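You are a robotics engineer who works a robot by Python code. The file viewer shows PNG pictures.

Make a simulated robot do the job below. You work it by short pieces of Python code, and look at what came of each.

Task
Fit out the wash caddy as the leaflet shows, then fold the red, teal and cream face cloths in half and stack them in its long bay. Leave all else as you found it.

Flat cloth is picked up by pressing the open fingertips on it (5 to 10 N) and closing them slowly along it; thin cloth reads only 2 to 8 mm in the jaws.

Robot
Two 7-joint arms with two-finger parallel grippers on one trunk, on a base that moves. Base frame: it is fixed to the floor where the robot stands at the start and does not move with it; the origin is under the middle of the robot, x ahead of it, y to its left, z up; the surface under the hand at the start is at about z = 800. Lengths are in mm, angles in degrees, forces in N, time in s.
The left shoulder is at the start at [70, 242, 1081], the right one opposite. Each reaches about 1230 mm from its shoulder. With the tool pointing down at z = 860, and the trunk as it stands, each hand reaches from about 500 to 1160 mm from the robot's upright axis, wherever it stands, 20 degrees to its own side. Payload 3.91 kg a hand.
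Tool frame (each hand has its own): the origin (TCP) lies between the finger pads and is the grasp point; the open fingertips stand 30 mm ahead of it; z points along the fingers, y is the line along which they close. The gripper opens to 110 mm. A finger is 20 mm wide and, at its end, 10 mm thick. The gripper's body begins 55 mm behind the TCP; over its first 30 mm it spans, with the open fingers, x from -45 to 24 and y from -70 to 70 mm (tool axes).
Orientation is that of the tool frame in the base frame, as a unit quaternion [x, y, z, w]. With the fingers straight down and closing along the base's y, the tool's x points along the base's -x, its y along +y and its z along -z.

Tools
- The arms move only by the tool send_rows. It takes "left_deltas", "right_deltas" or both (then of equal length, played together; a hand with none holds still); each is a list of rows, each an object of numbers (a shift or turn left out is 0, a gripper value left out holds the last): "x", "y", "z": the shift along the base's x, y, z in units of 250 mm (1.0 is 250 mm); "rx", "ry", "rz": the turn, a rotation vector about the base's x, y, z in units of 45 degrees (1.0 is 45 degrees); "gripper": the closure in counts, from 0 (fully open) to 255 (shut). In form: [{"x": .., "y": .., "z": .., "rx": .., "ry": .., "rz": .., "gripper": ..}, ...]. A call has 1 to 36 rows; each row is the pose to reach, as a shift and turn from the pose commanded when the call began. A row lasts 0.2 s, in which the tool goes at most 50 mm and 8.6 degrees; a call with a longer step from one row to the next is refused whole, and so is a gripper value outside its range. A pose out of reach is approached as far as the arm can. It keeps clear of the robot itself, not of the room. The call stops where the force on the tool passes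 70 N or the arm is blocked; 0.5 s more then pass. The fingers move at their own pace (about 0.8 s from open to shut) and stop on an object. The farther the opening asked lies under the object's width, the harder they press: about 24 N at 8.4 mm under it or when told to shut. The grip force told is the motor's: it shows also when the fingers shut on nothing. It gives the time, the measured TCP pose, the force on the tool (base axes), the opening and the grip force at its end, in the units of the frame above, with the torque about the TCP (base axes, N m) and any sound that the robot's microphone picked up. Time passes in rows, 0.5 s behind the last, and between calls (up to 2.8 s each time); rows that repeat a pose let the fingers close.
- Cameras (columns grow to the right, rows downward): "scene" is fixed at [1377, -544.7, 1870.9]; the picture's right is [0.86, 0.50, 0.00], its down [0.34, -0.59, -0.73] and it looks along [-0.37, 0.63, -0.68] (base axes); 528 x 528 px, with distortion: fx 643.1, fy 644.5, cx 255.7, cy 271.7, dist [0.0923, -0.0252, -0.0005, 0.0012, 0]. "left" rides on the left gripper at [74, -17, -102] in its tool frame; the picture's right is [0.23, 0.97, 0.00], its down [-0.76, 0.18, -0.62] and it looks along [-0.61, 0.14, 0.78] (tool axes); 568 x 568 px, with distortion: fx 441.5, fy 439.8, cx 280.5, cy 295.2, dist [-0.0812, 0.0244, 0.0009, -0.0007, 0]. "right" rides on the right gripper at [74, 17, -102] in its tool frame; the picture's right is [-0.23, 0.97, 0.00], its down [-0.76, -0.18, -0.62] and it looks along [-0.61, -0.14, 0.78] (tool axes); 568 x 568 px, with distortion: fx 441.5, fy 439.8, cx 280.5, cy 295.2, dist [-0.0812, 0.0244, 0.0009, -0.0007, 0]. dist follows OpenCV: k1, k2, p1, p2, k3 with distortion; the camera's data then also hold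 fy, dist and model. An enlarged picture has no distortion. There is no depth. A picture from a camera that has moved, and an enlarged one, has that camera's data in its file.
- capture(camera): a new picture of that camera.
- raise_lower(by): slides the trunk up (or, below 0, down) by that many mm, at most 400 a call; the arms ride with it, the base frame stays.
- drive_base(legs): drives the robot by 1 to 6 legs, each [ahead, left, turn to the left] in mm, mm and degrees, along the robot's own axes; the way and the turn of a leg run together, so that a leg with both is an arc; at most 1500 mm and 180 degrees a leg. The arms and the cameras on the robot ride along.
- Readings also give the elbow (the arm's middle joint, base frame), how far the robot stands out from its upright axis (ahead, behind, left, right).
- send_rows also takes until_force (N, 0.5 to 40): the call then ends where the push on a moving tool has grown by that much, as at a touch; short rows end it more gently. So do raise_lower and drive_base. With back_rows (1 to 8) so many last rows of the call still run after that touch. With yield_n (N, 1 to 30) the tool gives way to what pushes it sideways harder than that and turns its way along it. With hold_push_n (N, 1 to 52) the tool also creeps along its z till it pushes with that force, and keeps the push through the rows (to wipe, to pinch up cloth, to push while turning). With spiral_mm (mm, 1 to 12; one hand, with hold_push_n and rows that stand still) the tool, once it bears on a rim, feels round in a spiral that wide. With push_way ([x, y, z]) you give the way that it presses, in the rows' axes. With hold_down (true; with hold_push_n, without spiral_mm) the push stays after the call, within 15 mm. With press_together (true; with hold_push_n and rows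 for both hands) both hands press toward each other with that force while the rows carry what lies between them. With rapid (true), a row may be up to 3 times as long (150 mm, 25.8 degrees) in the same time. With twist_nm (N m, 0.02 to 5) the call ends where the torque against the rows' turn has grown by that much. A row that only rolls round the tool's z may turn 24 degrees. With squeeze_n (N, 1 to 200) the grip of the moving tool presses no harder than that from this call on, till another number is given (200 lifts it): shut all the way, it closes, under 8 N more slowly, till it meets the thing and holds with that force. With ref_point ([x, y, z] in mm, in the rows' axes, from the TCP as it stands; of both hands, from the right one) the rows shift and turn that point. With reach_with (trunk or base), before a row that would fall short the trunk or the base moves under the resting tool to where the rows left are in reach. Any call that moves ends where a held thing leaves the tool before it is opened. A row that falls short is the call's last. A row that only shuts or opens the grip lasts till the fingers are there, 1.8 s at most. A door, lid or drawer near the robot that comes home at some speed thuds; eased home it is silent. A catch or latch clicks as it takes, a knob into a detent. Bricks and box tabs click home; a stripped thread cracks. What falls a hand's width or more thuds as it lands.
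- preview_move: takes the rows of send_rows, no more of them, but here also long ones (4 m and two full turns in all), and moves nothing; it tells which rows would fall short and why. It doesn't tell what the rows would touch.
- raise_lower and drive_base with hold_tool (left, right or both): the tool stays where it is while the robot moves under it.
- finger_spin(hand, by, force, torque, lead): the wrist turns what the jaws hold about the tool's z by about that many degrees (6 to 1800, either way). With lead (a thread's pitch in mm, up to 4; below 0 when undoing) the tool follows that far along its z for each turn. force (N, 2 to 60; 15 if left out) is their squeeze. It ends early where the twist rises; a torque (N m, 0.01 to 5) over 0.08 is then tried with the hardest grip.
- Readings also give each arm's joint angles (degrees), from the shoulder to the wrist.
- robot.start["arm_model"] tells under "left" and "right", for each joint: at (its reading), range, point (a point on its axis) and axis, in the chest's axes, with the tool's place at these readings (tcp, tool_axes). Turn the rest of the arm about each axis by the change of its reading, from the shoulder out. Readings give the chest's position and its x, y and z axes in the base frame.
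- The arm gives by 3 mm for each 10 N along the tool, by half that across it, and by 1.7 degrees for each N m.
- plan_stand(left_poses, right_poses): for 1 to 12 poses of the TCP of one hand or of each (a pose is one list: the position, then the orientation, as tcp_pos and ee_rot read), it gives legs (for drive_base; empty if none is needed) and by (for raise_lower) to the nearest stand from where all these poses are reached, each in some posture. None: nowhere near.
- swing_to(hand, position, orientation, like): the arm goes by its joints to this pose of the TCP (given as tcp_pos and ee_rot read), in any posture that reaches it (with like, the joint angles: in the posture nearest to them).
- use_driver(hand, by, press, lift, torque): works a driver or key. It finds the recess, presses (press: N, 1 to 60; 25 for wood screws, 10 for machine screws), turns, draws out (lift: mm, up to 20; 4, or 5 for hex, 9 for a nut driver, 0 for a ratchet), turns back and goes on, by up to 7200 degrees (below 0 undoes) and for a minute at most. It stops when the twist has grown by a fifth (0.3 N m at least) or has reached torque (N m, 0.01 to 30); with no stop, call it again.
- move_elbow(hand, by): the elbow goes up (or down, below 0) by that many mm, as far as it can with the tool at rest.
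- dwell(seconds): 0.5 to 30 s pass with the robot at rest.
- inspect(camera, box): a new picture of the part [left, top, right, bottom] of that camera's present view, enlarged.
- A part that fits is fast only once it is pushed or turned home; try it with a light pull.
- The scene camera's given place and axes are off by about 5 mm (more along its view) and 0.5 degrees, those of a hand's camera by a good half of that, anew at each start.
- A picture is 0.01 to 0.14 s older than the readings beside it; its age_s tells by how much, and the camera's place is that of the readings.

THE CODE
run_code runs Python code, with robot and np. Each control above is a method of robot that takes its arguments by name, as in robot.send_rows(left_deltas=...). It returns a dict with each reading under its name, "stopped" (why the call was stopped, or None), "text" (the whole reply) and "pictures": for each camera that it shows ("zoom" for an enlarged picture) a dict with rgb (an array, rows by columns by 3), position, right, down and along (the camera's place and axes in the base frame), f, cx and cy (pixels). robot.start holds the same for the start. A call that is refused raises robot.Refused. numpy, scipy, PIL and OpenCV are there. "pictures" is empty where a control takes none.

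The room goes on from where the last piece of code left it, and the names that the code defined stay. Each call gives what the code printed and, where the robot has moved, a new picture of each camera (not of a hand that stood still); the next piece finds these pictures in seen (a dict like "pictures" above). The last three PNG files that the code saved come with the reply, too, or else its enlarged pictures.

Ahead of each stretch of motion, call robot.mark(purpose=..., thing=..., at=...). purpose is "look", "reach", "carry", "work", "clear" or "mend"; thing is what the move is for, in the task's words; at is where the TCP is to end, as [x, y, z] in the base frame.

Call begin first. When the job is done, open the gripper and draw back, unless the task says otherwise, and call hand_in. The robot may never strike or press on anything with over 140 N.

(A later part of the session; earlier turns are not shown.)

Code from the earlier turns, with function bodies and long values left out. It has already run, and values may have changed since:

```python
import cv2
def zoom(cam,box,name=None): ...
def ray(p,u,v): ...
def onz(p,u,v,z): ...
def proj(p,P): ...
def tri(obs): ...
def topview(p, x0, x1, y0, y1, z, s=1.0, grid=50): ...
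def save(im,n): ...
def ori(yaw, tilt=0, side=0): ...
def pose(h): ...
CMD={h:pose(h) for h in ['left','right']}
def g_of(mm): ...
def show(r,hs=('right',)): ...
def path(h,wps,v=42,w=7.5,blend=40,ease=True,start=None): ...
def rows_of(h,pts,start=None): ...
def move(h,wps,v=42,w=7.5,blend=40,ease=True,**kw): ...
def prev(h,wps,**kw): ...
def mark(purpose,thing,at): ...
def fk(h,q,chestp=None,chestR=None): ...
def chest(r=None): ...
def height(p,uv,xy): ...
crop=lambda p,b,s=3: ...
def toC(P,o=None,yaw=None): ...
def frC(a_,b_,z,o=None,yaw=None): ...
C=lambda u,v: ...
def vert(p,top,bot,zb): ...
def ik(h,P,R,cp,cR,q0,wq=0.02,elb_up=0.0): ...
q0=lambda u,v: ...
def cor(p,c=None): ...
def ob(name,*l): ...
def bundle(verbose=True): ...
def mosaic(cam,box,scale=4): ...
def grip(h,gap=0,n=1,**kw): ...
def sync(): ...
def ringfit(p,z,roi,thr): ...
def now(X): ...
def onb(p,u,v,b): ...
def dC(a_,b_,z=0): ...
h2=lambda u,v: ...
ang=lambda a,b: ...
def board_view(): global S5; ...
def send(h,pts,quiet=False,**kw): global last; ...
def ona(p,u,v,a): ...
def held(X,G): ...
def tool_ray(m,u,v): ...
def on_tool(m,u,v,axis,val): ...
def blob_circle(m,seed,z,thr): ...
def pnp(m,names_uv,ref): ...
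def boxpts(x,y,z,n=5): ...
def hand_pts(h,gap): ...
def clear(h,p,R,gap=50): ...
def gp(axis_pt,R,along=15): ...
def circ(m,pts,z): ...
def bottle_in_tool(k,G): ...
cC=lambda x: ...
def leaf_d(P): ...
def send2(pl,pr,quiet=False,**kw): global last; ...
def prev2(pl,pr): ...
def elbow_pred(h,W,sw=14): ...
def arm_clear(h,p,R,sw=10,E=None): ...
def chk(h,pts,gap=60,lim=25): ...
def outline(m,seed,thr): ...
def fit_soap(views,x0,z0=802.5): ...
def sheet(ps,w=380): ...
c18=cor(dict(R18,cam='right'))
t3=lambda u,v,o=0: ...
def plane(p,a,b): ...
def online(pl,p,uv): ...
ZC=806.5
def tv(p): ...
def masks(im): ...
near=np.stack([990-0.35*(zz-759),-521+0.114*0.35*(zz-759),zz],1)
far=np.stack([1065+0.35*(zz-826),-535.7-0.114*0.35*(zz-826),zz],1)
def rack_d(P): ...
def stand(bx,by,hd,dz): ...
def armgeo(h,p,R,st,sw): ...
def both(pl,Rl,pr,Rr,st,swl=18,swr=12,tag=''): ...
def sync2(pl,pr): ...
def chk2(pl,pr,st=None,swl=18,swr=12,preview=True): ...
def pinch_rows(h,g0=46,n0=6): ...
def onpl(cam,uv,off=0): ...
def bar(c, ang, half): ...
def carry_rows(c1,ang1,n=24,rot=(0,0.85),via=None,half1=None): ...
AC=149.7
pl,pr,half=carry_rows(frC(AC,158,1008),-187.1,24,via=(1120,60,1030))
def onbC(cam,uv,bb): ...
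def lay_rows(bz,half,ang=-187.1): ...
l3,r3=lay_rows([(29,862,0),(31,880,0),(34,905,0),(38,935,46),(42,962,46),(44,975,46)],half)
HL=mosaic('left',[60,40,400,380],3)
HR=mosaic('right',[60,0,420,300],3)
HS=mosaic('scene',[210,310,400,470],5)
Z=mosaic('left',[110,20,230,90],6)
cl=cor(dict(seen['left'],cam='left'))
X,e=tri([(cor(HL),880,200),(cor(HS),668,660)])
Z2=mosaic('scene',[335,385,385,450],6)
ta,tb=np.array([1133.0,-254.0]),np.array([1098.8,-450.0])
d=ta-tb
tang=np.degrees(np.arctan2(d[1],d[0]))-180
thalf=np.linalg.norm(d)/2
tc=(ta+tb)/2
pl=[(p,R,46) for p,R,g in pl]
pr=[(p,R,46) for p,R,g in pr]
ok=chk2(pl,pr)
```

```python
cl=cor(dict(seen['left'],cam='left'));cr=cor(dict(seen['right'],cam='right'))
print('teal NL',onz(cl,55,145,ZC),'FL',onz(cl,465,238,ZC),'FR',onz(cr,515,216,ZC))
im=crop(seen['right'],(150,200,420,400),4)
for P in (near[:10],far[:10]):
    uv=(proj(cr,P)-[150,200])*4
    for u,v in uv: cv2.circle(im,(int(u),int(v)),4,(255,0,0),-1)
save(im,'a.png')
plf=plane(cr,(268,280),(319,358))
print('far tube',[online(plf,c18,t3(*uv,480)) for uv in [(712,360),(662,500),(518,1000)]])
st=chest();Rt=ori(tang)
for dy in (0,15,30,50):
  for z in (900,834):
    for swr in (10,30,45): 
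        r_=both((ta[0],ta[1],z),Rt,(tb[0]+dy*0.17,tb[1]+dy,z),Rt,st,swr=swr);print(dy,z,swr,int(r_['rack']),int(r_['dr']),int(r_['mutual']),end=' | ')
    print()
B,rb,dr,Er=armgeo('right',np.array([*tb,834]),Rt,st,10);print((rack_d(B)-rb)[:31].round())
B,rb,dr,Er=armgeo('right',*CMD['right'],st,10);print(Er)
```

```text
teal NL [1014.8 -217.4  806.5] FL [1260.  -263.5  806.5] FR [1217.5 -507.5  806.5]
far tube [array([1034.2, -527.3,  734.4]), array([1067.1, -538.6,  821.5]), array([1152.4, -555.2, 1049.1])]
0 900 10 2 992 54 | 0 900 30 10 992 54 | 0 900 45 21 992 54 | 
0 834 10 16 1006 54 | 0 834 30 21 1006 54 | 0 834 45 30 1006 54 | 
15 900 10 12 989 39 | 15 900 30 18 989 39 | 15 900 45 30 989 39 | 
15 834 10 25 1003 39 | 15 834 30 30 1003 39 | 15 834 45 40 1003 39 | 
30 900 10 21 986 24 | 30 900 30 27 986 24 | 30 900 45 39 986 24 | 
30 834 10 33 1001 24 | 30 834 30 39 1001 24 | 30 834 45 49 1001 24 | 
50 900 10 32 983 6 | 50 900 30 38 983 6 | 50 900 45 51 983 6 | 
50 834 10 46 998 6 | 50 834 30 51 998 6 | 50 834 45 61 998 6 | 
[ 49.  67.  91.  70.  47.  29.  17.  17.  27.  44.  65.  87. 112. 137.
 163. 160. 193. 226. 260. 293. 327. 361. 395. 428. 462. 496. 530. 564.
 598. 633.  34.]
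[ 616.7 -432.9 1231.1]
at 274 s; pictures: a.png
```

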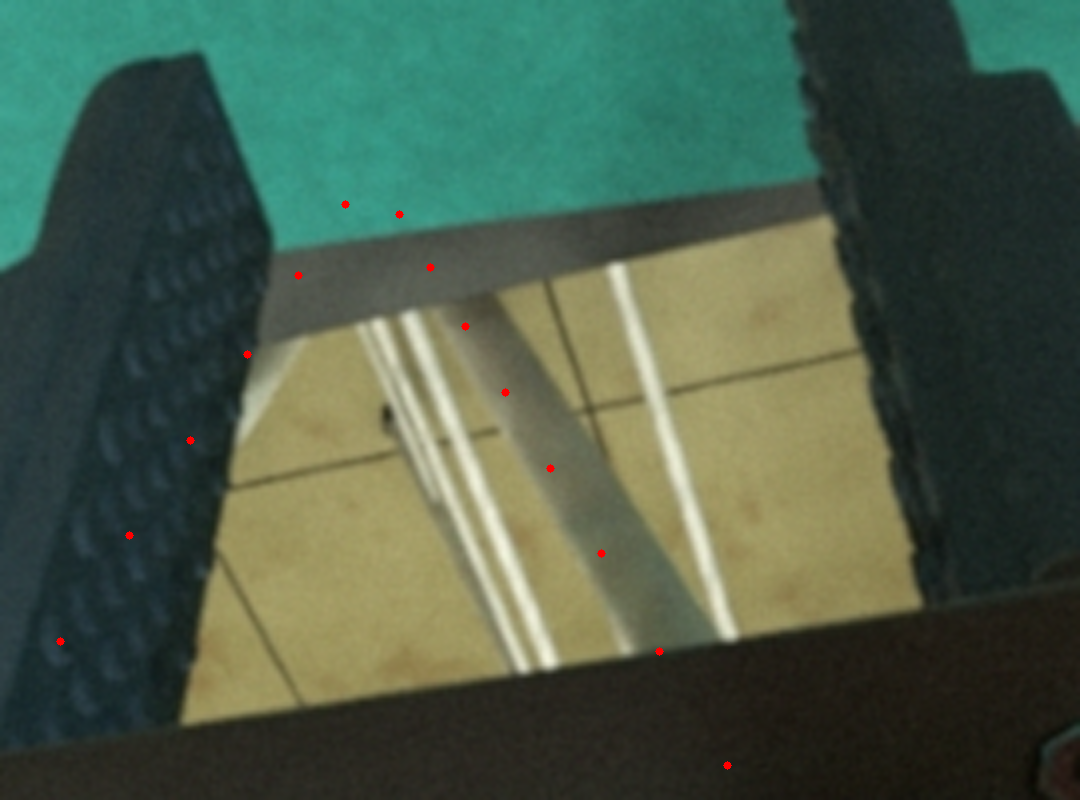

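```python
ta,tb=np.array([1134.2,-251.5]),np.array([1100.6,-445.5]);d=ta-tb
tang=np.degrees(np.arctan2(d[1],d[0]))-180;thalf=np.linalg.norm(d)/2;Rt=ori(tang);print(tang,thalf)
last=robot.move_elbow(hand='right',by=95);show(last,('right',))
E=np.array(last['right_elbow'])
sw=min(range(0,90),key=lambda s:np.linalg.norm(armgeo('right',*pose('right'),chest(),s)[3]-E));print('swivel',sw,armgeo('right',*pose('right'),chest(),sw)[3],E)
CMD['right']=pose('right')
L0_=CMD['left'][0];R0_=CMD['right'][0]
pl=path('left',[((ta[0]+5,ta[1]+35,872),Rt,46),((ta[0],ta[1],856),Rt,46),((*ta,843),Rt,46)],v=[22,14,8],blend=[20,8])
pr=path('right',[((tb[0]+5,tb[1]+35,872),Rt,46),((tb[0],tb[1],856),Rt,46),((*tb,843),Rt,46)],v=[22,14,8],blend=[20,8])
print(chk2(pl,pr,swr=sw),len(pl),len(pr))
```

```text
-99.82591779835815 98.44409581076968
t 276.0 stopped None
right [1106.3 -400.2  941.4] yaw -99.9 zax [-0.0, -0.003, -1.0] F [-0.2, 0.9, -0.4] M [-0.11, -0.02, 0.01] gap 46.0 0.1 J [98.2, 14.0, -130.6, 51.9, -58.1, 65.8, -75.0] elb [626.0, -403.0, 1327.0]
swivel 40 [ 640.8 -397.4 1315.1] [ 626. -403. 1327.]
9 rows {'dl': 991, 'dr': 1005, 'leafL': 82, 'leafR': 366, 'rack': 29, 'mutual': 52}
True 9 9
at 276 s; pictures: scene
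```

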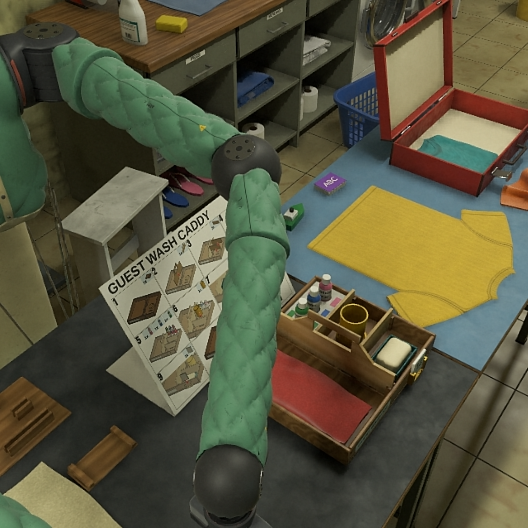

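```python
send2(pl,pr)
print(rack_d(np.linspace(pose('right')[0]+[0,0,190],np.array(last['right_elbow']),15)).round())
```

```text
t 278.2 stopped None
left [1133.2 -251.9  840.2] yaw -99.9 zax [-0.003, 0.0, -1.0] F [0.3, -0.6, -0.1] M [0.08, 0.02, 0.0] gap 45.8 0.1 J [83.3, 6.6, -108.6, 46.8, 98.3, -70.9, -36.8] elb [874.0, 161.0, 1199.0]
right [1100.2 -447.   842.6] yaw -99.9 zax [-0.003, 0.0, -1.0] F [0.1, 0.4, -0.2] M [-0.05, 0.02, 0.02] gap 46.0 0.0 J [88.0, 14.7, -123.7, 42.6, -65.0, 65.5, -80.0] elb [625.0, -406.0, 1235.0]
["left joints allow a turn about the tool's z of: [130.0, -210.0]", "right joints allow a turn about the tool's z of: [260.0, -90.0]"]
[ 95. 115. 141. 126. 105.  88.  76.  72.  77.  90. 108. 129. 152. 176.
 201.]
at 278 s; pictures: scene, right, left
```

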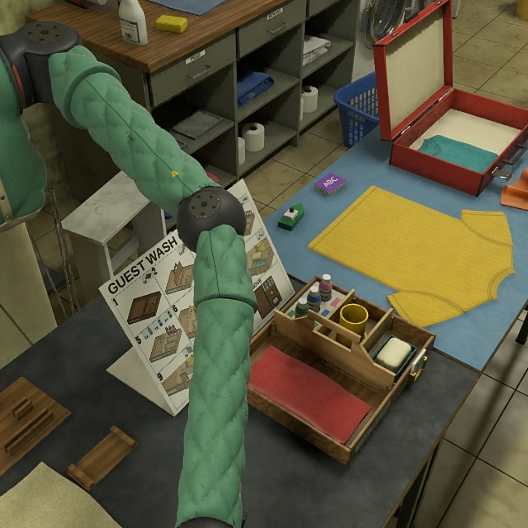

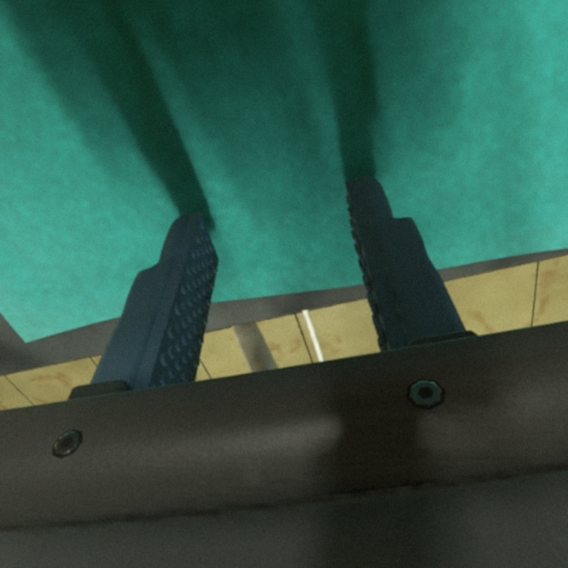

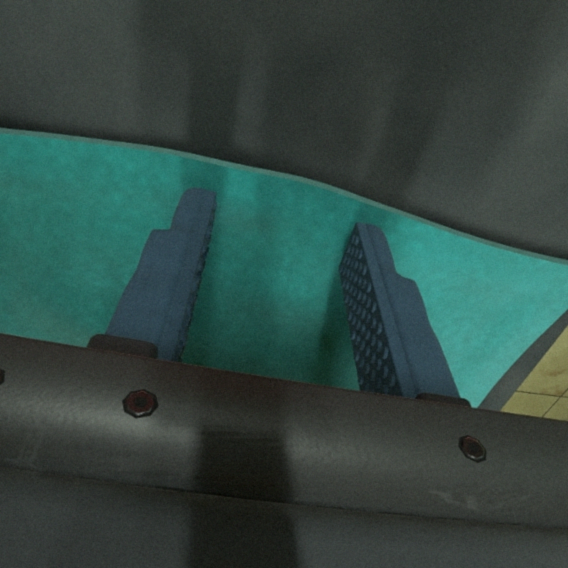

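```python
r=send2(pinch_rows('left',n0=7),pinch_rows('right',n0=7),hold_push_n=7)
save(mosaic('left',[180,120,420,400],3),'a.png');save(mosaic('right',[160,100,400,380],3),'b.png')
```

```text
t 287.3 stopped None
left [1134.1 -252.2  833.3] yaw -99.5 zax [-0.003, 0.0, -1.0] F [0.2, 0.0, 7.4] M [0.07, 0.0, 0.02] gap 7.0 5.8 J [82.4, 6.0, -108.2, 45.3, 97.9, -70.8, -37.2] elb [871.0, 156.0, 1191.0]
right [1100.6 -446.7  833. ] yaw -99.9 zax [0.003, 0.003, -1.0] F [-1.0, 1.0, 6.5] M [-0.09, 0.03, 0.03] gap 8.0 10.1 J [86.8, 14.2, -123.2, 41.0, -65.1, 65.2, -80.8] elb [627.0, -402.0, 1225.0]
["left joints allow a turn about the tool's z of: [130.0, -210.0]", "right joints allow a turn about the tool's z of: [260.0, -90.0]"]
at 287 s; pictures: scene, right, left, a.png, b.png
```

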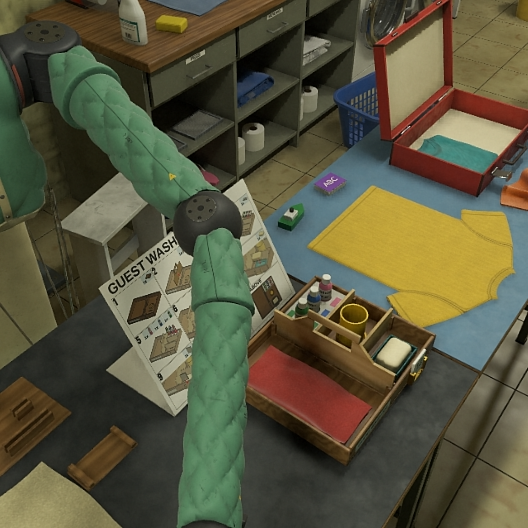

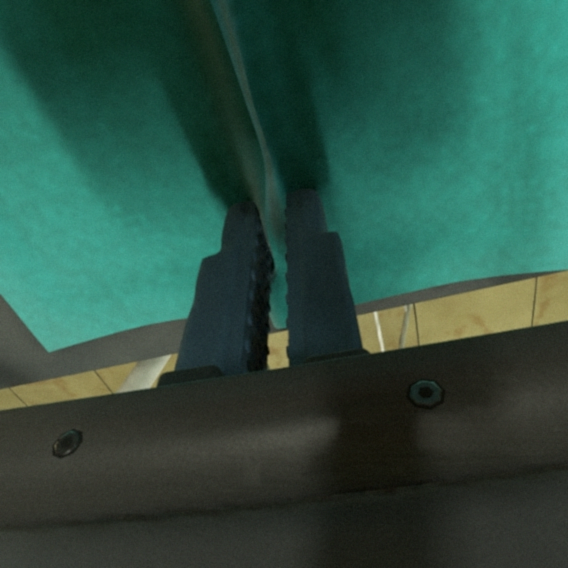

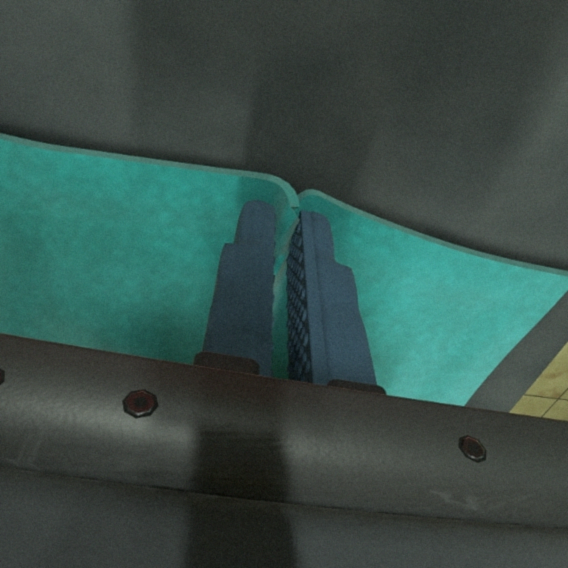

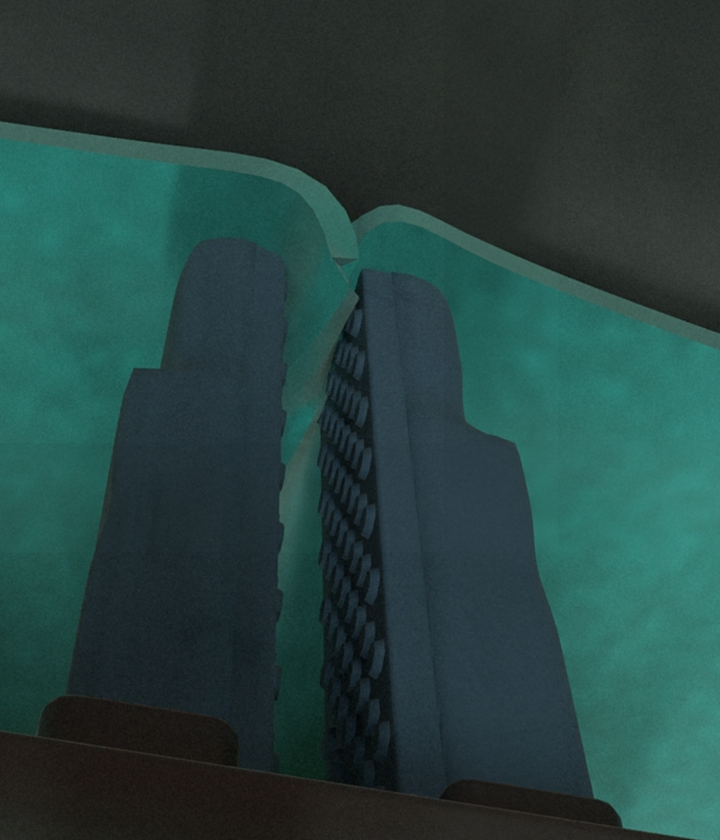

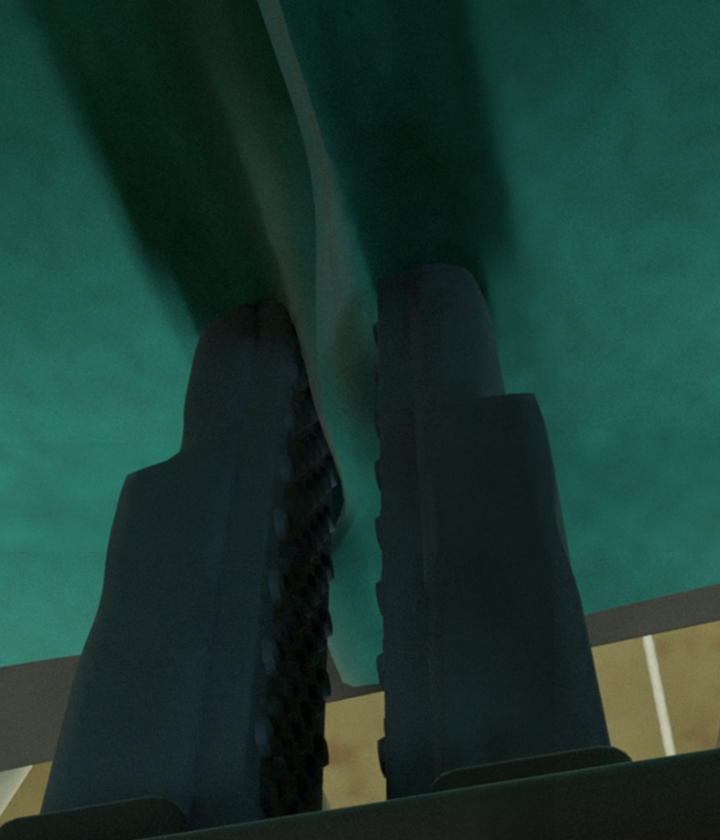

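```python
show(last,('left','right'));print(CMD['left'][0],CMD['right'][0],tang,thalf,sw)
PL0=CMD['left'][0].copy();PR0=CMD['right'][0].copy();u_=(PL0-PR0);u_[2]=0;u_/=np.linalg.norm(u_)
def liftw(P): return [(P+[0,0,12],Rt,0),(np.array([*(P+u_*25)[:2],890]),Rt,0),(np.array([*(P+u_*110)[:2],1003]),Rt,0)]
pl=path('left',liftw(PL0),v=[8,18,22]);pr=path('right',liftw(PR0),v=[8,18,22])
ok=chk2(pl,pr,swr=36);print(ok,len(pl),len(pr))
```

```text
t 287.3 stopped None
left [1134.1 -252.2  833.3] yaw -99.5 zax [-0.003, 0.0, -1.0] F [0.2, 0.0, 7.4] M [0.07, 0.0, 0.02] gap 7.0 5.8 J [82.4, 6.0, -108.2, 45.3, 97.9, -70.8, -37.2] elb [871.0, 156.0, 1191.0]
right [1100.6 -446.7  833. ] yaw -99.9 zax [0.003, 0.003, -1.0] F [-1.0, 1.0, 6.5] M [-0.09, 0.03, 0.03] gap 8.0 10.1 J [86.8, 14.2, -123.2, 41.0, -65.1, 65.2, -80.8] elb [627.0, -402.0, 1225.0]
["left joints allow a turn about the tool's z of: [130.0, -210.0]", "right joints allow a turn about the tool's z of: [260.0, -90.0]"]
[1134.1 -252.2  833.3] [1100.6 -446.7  833. ] -99.82591779835815 98.44409581076968 40
13 rows {'dl': 995, 'dr': 1008, 'leafL': 78, 'leafR': 363, 'rack': 28, 'mutual': 52}
True 13 13
at 287 s; pictures: scene
```

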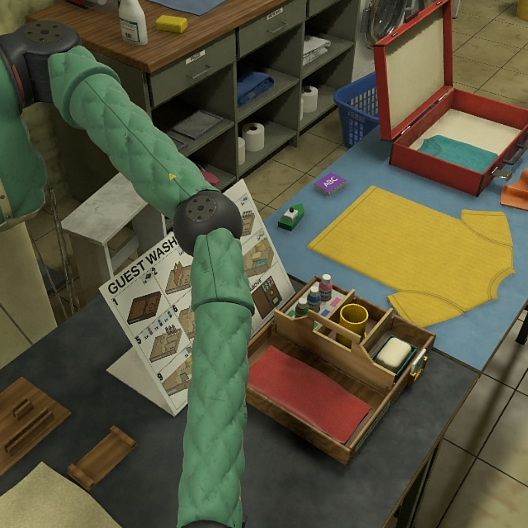

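```python
mark('work','teal face cloth',pl[-1][0])
send2(pl,pr)
HL=mosaic('left',[220,70,350,280],5);save(HL,'a.png')
HS=mosaic('scene',[130,400,330,528],5);save(HS,'b.png')
```

```text
t 291.0 stopped None
left [1152.  -142.5 1000.7] yaw -99.7 zax [-0.004, -0.001, -1.0] F [0.4, -0.8, -0.1] M [0.04, 0.06, 0.0] gap 6.0 2.9 J [94.2, 21.7, -106.2, 66.6, 99.3, -77.7, -33.1] elb [909.0, 298.0, 1301.0]
right [1119.8 -337.   999.1] yaw -99.8 zax [0.0, 0.006, -1.0] F [0.0, 1.0, -0.7] M [-0.05, -0.01, 0.02] gap 4.5 24.6 J [99.5, 13.7, -121.9, 55.2, -64.5, 71.3, -68.5] elb [628.0, -397.0, 1342.0]
["left joints allow a turn about the tool's z of: [130.0, -210.0]", "right joints allow a turn about the tool's z of: [250.0, -100.0]"]
at 292 s; pictures: scene, right, left, a.png, b.png
```

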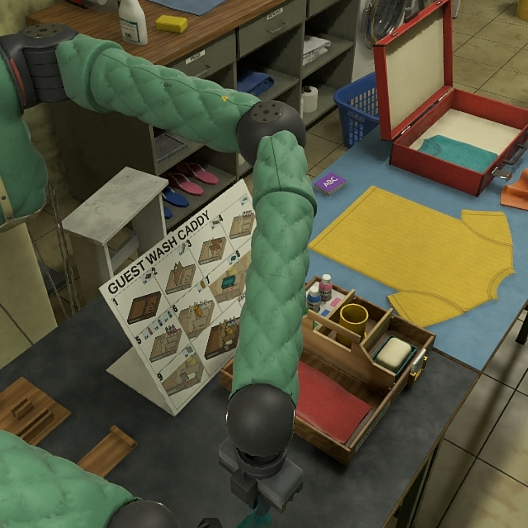

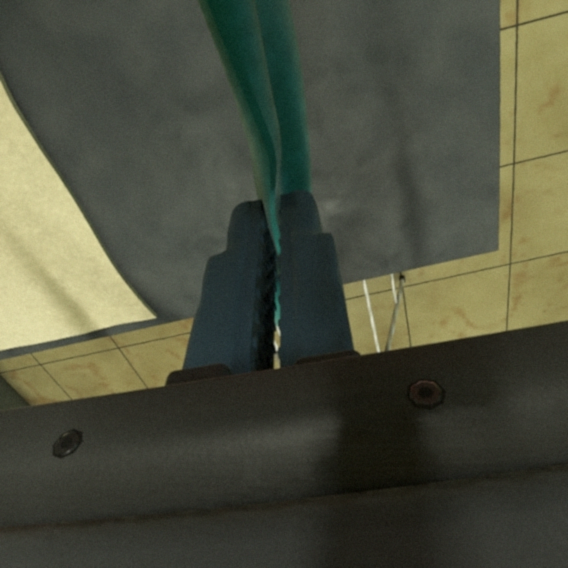

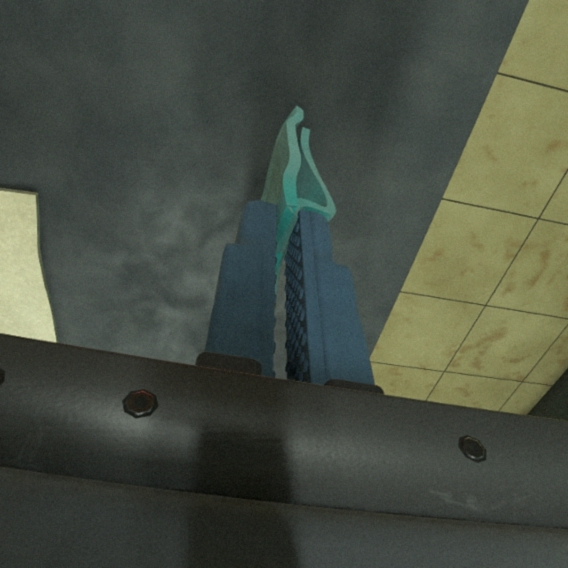

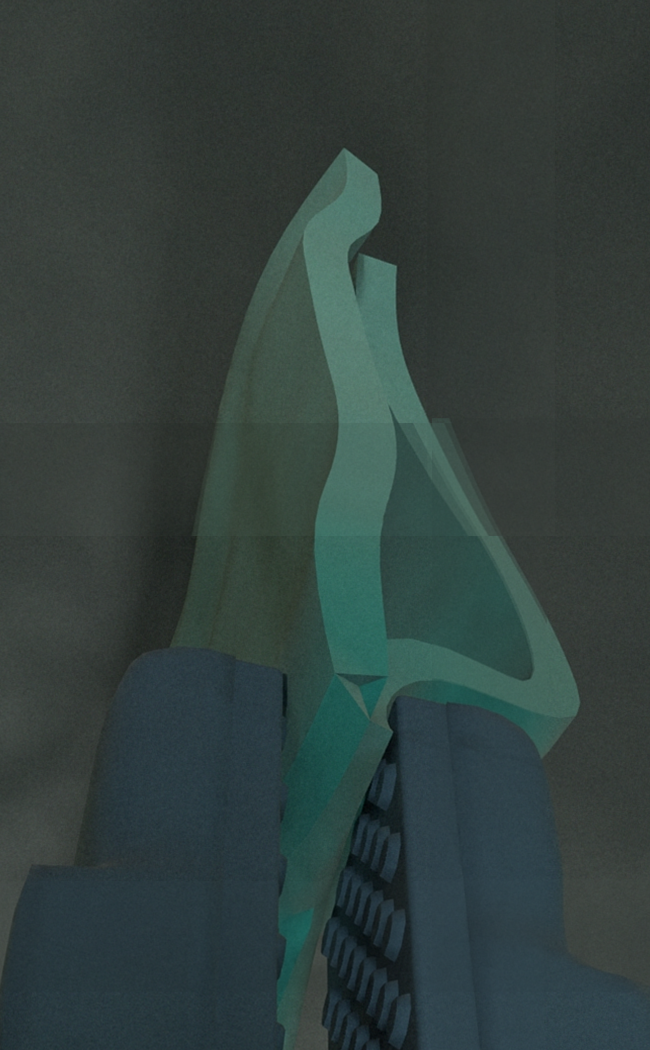

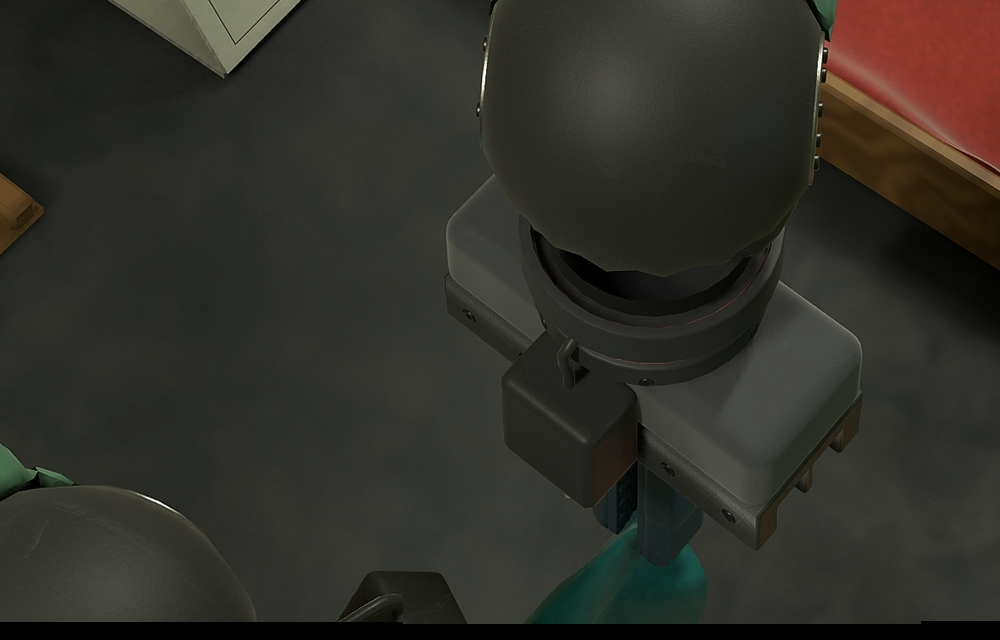

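```python
AC=160.5
pl,pr,half=carry_rows(frC(AC,157,1008),-187.1,26,rot=(0.05,0.88),via=(1125,30,1030))
l2,r2=lay_rows([(157,997),(157,984),(157,974),(157,970)],half)
l3,r3=lay_rows([(163,955),(135,937),(95,912),(46,862)],half)
print(half,[ (toC(l[0]).round().tolist(),toC(r[0]).round().tolist()) for l,r in zip(pl[::3],pr[::3])])
ok=chk2(pl+l2+l3,pr+r2+r3,swr=34);print(ok)
if ok:
    mark('carry','teal face cloth',frC(AC+half,46,860))
    send2(pl+l2,pr+r2)
    print(toC(pose('left')[0]),toC(pose('right')[0]))
```

```text
98.68193857033819 [([270.0, -220.0, 1004.0], [261.0, -417.0, 1004.0]), ([274.0, -181.0, 1008.0], [244.0, -377.0, 1008.0]), ([282.0, -128.0, 1012.0], [215.0, -313.0, 1012.0]), ([291.0, -68.0, 1016.0], [178.0, -230.0, 1016.0]), ([295.0, -11.0, 1018.0], [141.0, -134.0, 1018.0]), ([292.0, 40.0, 1017.0], [110.0, -37.0, 1017.0]), ([282.0, 84.0, 1015.0], [88.0, 50.0, 1015.0]), ([270.0, 120.0, 1012.0], [73.0, 115.0, 1012.0]), ([261.0, 150.0, 1009.0], [64.0, 150.0, 1009.0])]
34 rows {'dl': 914, 'dr': 962, 'leafL': 119, 'leafR': 78, 'rack': 66, 'mutual': 26}
True
t 299.0 stopped None
left [1187.5  242.2  967.2] yaw 173.0 zax [-0.002, -0.002, -1.0] F [-0.1, -0.6, -0.1] M [0.08, 0.03, 0.02] gap 6.0 2.6 J [93.9, 55.0, -107.1, 85.0, 93.1, -76.0, -134.6] elb [848.0, 602.0, 1286.0]
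right [992.  266.8 966.1] yaw 173.0 zax [0.004, -0.0, -1.0] F [0.1, 0.6, -0.5] M [-0.09, -0.03, 0.1] gap 4.5 23.7 J [100.6, -17.2, -115.2, 72.4, -71.2, 66.4, 67.5] elb [716.0, -120.0, 1351.0]
["left joints allow a turn about the tool's z of: [30.0, -310.0]", "right joints allow a turn about the tool's z of: [110.0, -240.0]"]
[258.5 158.6 967.2] [ 61.4 158.8 966.1]
at 299 s; pictures: scene, right, left
```

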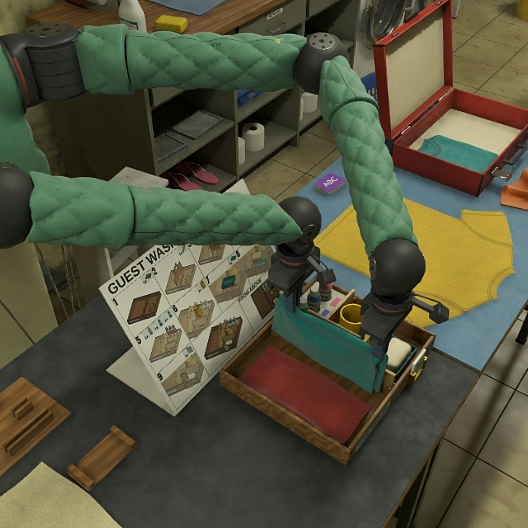

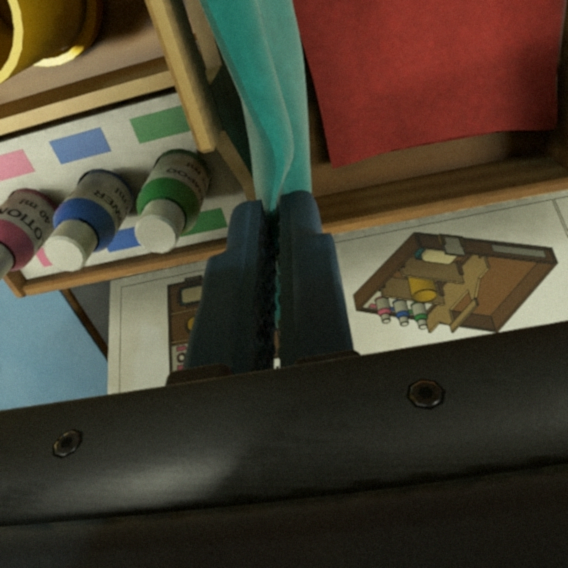

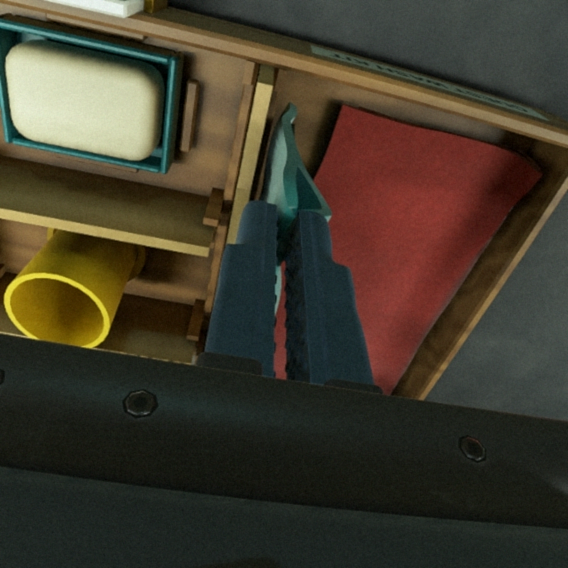

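```python
HL=mosaic('left',[220,50,370,250],5);save(HL,'a.png')
HS=mosaic('scene',[240,280,410,440],6);save(HS,'b.png')
```

```text
at 299 s; pictures: a.png, b.png
```

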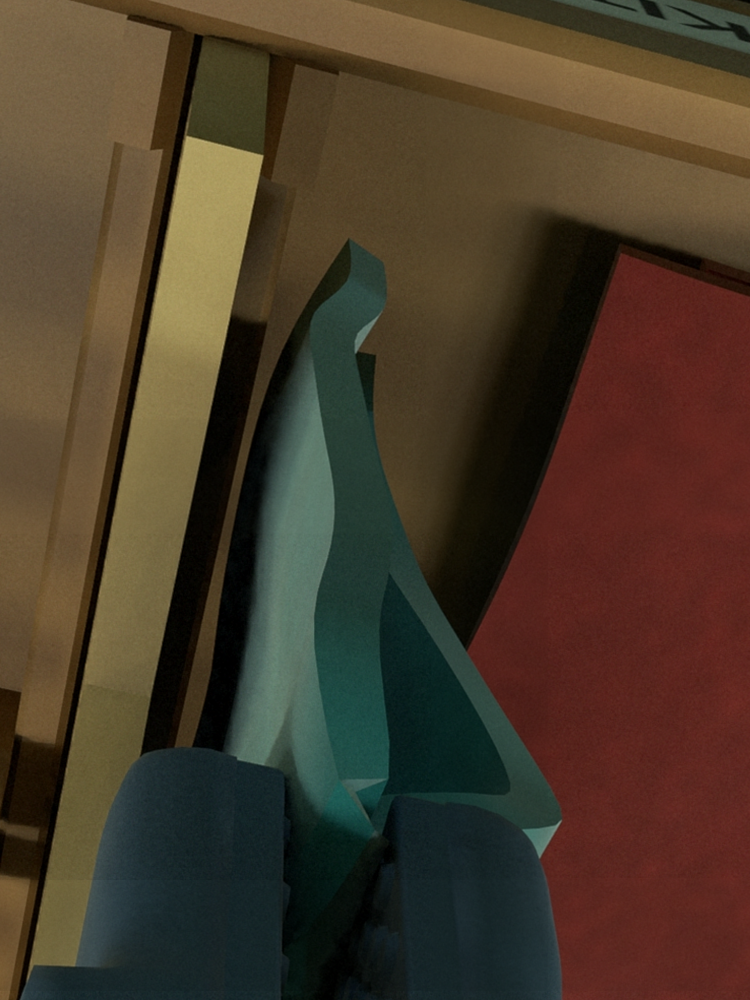

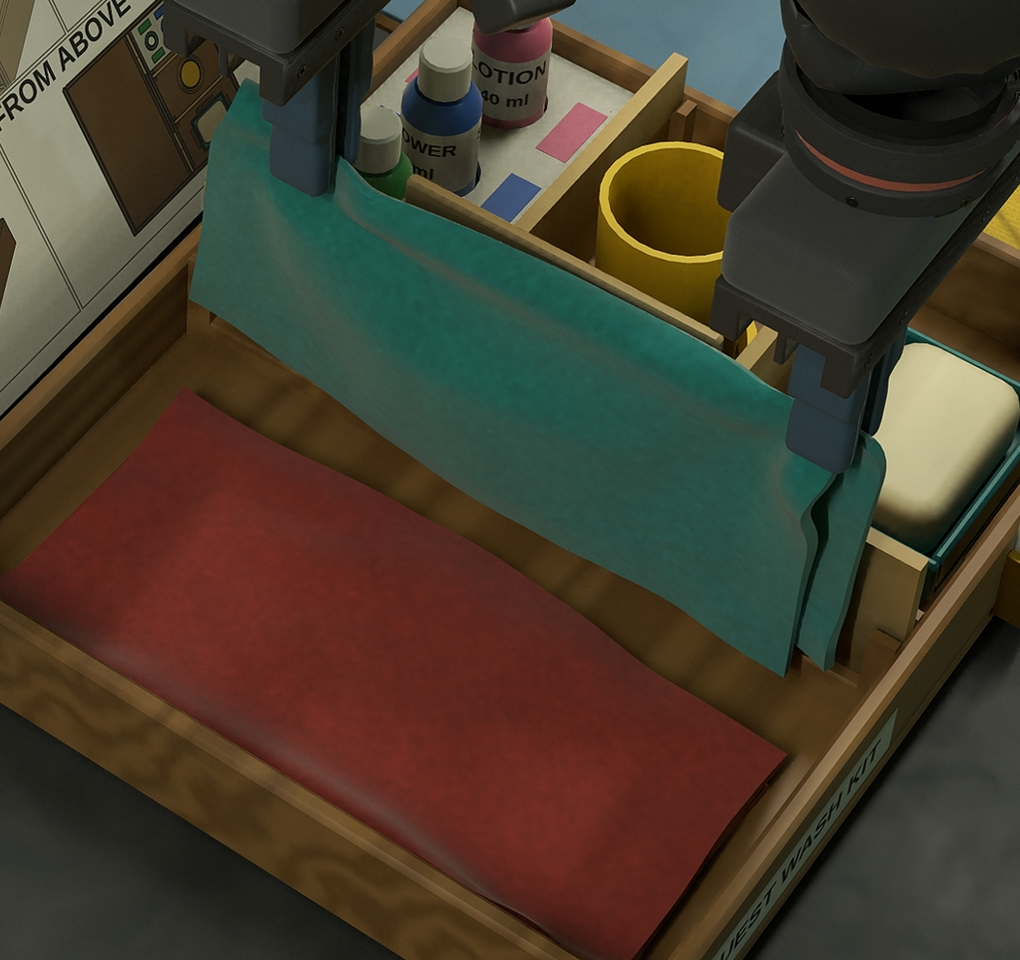

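```python
S=cor(HS)
for nm,l,s in [('upper far',(383,263),(826,671)),('lower far',(375,355),(785,676))]:
    X,e=tri([(cor(HL),*l),(S,*s)]);print(nm,toC(X),e)
for bb in (148,152,156): print(bb,[onb(S,*uv,bb)[[0,2]].round().tolist() for uv in [(190,298),(310,380),(400,447),(520,525),(670,603),(785,676)]])
```

```text
upper far [274.  154.2 836.1] [0.8, 0.8]
lower far [261.7 151.8 825.7] [1.0, 1.0]
148 [[20.0, 853.0], [72.0, 846.0], [110.0, 837.0], [159.0, 832.0], [218.0, 835.0], [262.0, 831.0]]
152 [[17.0, 848.0], [69.0, 840.0], [107.0, 832.0], [157.0, 826.0], [216.0, 830.0], [261.0, 826.0]]
156 [[14.0, 842.0], [67.0, 835.0], [105.0, 826.0], [155.0, 821.0], [214.0, 824.0], [259.0, 820.0]]
at 299 s; pictures: none, as the robot has not moved
```

```python
l2,r2=lay_rows([(158.5,965),(160,959),(159,953),(154,948),(146,943),(136,938),(124,931),(111,923),(99,916),(90,911),(86,909)],half)
send2(l2,r2)
print(toC(pose('left')[0]),toC(pose('right')[0]))
HL=mosaic('left',[60,30,400,290],3);save(HL,'a.png')
HR=mosaic('right',[40,60,400,320],3);save(HR,'b.png')
HS=mosaic('scene',[220,290,410,450],5);save(HS,'c.png')
```

```text
t 301.7 stopped None
left [1178.5  171.5  906.7] yaw 173.0 zax [-0.004, 0.0, -1.0] F [0.4, -0.4, 0.1] M [0.06, 0.08, 0.01] gap 6.0 3.4 J [89.8, 48.7, -107.6, 82.6, 91.7, -72.1, -130.2] elb [873.0, 548.0, 1259.0]
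right [983.3 196.4 905.4] yaw 173.0 zax [0.004, -0.0, -1.0] F [0.0, 0.7, -0.7] M [-0.11, -0.04, 0.1] gap 4.5 24.3 J [98.1, -11.8, -119.1, 77.3, -74.7, 62.0, 67.4] elb [714.0, -173.0, 1328.0]
["left joints allow a turn about the tool's z of: [40.0, -300.0]", "right joints allow a turn about the tool's z of: [110.0, -230.0]"]
[258.3  87.3 906.7] [ 61.5  87.9 905.4]
at 302 s; pictures: scene, right, left, a.png, b.png, c.png
```

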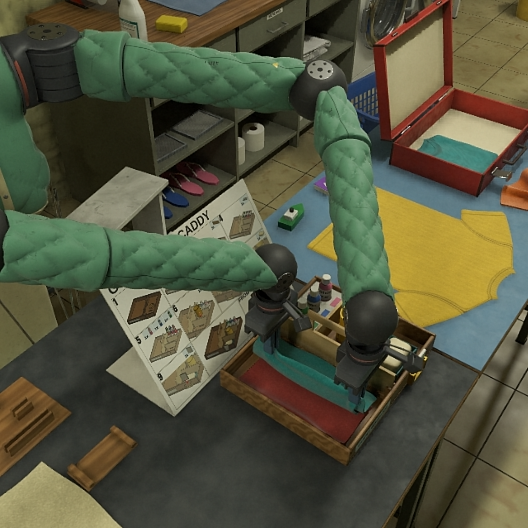

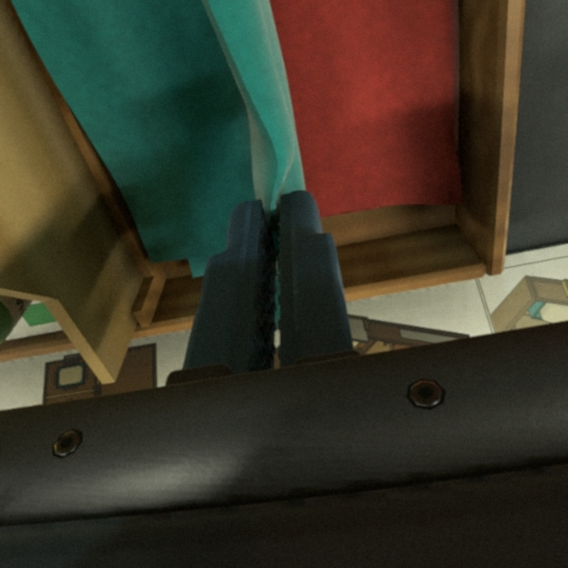

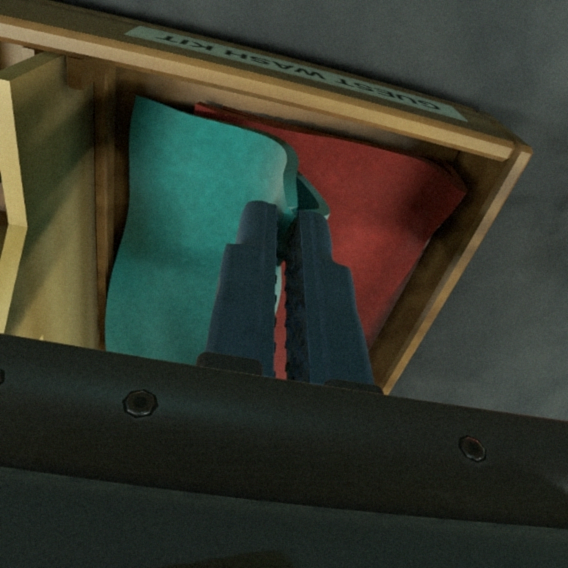

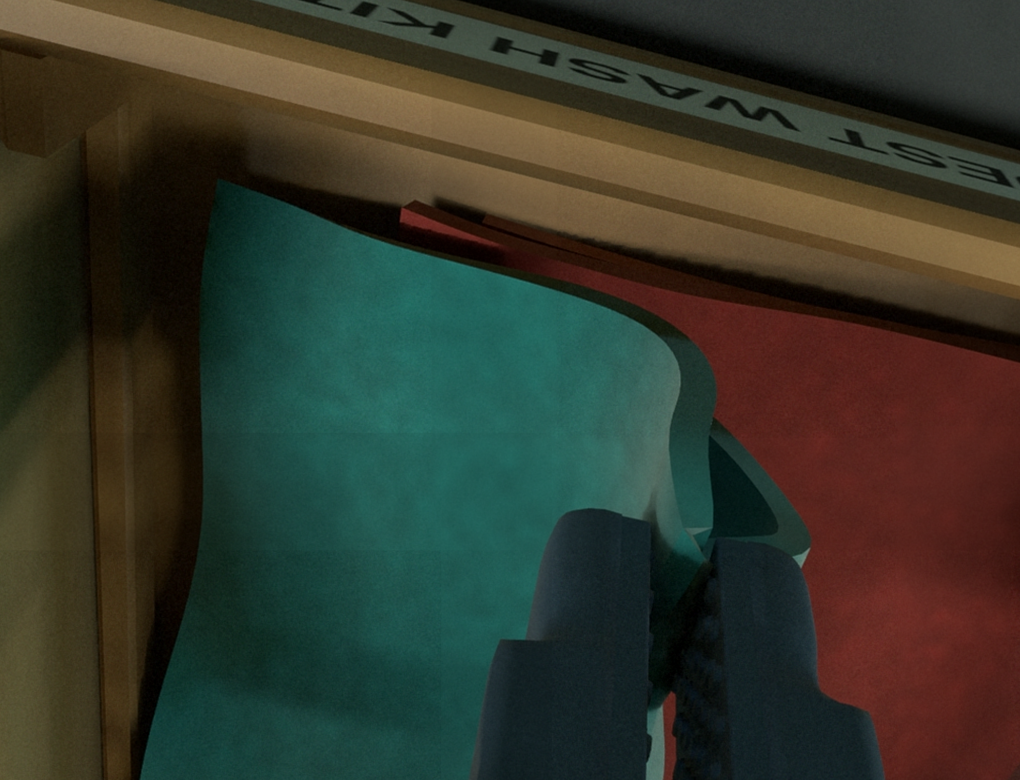

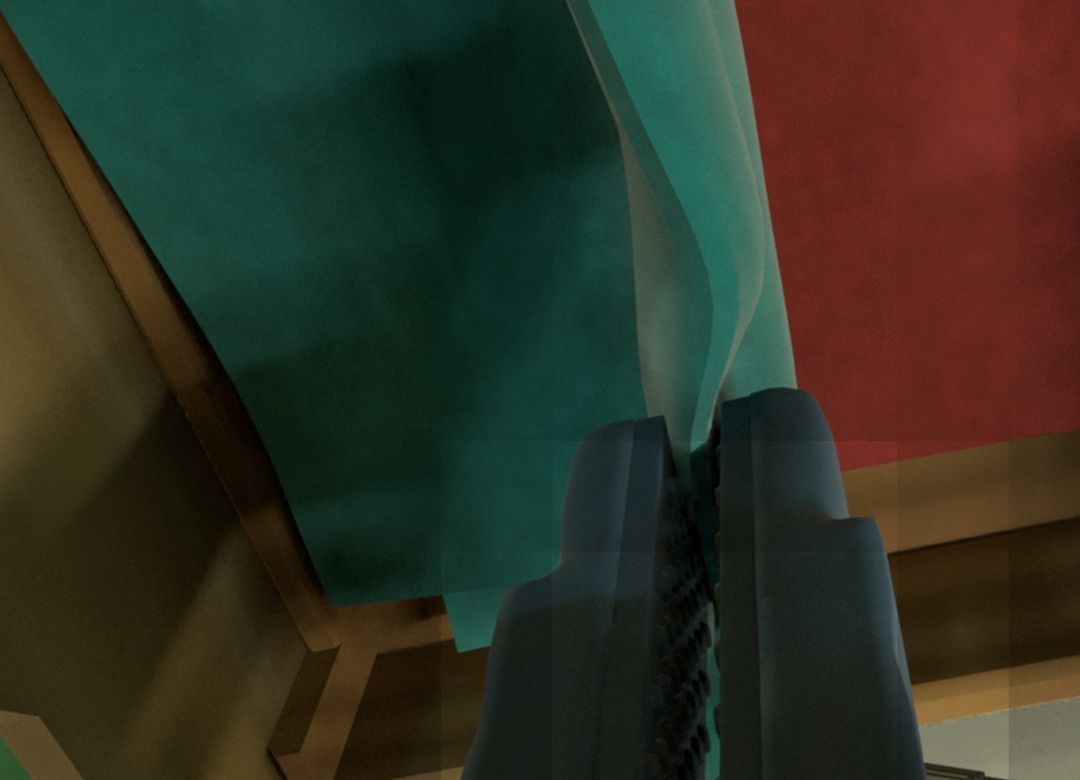

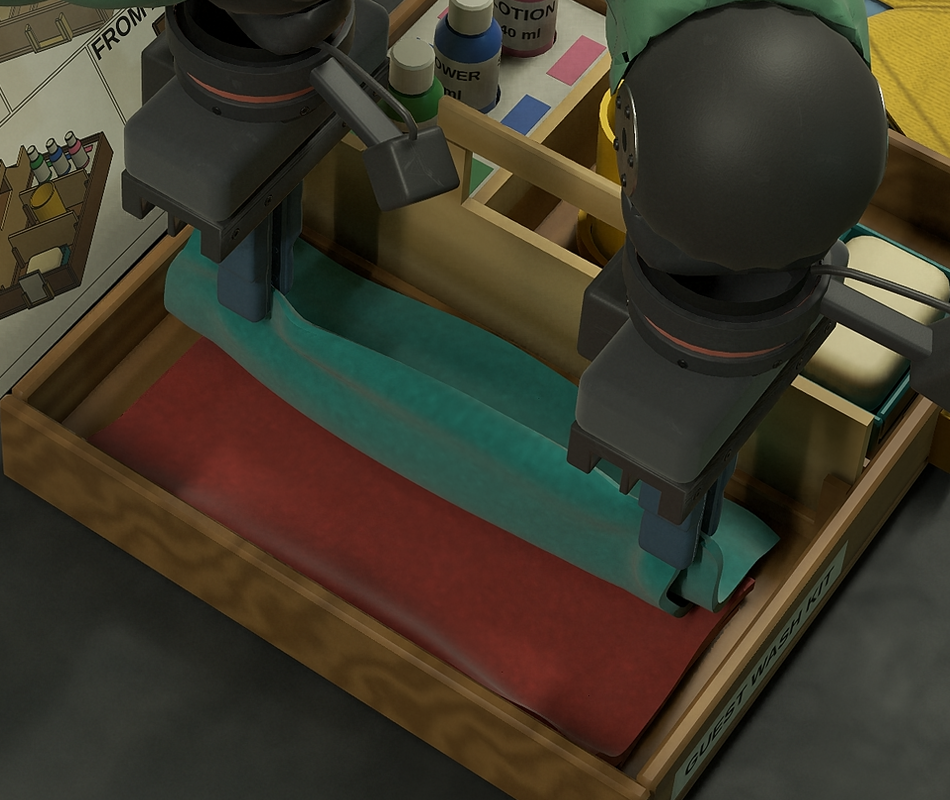

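```python
print('upper near',toC(onz(cor(HR),335,608,817)),'lower near',toC(onz(cor(HR),458,652,823)),'upper far',toC(onz(cor(HL),219,180,817)))
l2,r2=lay_rows([(80,908),(72,906),(64,904),(56,901),(50,897),(47,893)],half)
send2(l2,r2)
print(toC(pose('left')[0]),toC(pose('right')[0]))
HL=mosaic('left',[0,30,400,290],3);save(HL,'a.png')
HR=mosaic('right',[0,80,400,340],3);save(HR,'b.png')
HS=mosaic('scene',[220,300,410,460],5);save(HS,'c.png')
```

```text
upper near [ 21.  164.9 817. ] lower near [ 11.2 145.1 823. ] upper far [274.6 152.9 817. ]
t 303.3 stopped None
left [1174.   132.9  890.8] yaw 173.0 zax [-0.004, 0.0, -1.0] F [0.1, -0.5, -0.3] M [0.08, 0.05, 0.01] gap 6.0 2.7 J [88.6, 45.3, -107.8, 81.1, 91.5, -70.9, -128.2] elb [884.0, 518.0, 1253.0]
right [978.7 157.2 889.1] yaw 172.9 zax [0.004, -0.0, -1.0] F [0.3, 0.8, -0.4] M [-0.1, 0.0, 0.09] gap 4.5 24.5 J [97.9, -8.8, -121.0, 79.7, -75.8, 59.9, 66.8] elb [710.0, -201.0, 1328.0]
["left joints allow a turn about the tool's z of: [40.0, -300.0]", "right joints allow a turn about the tool's z of: [110.0, -230.0]"]
[258.6  48.4 890.8] [ 61.8  48.4 889.1]
at 303 s; pictures: scene, right, left, a.png, b.png, c.png
```

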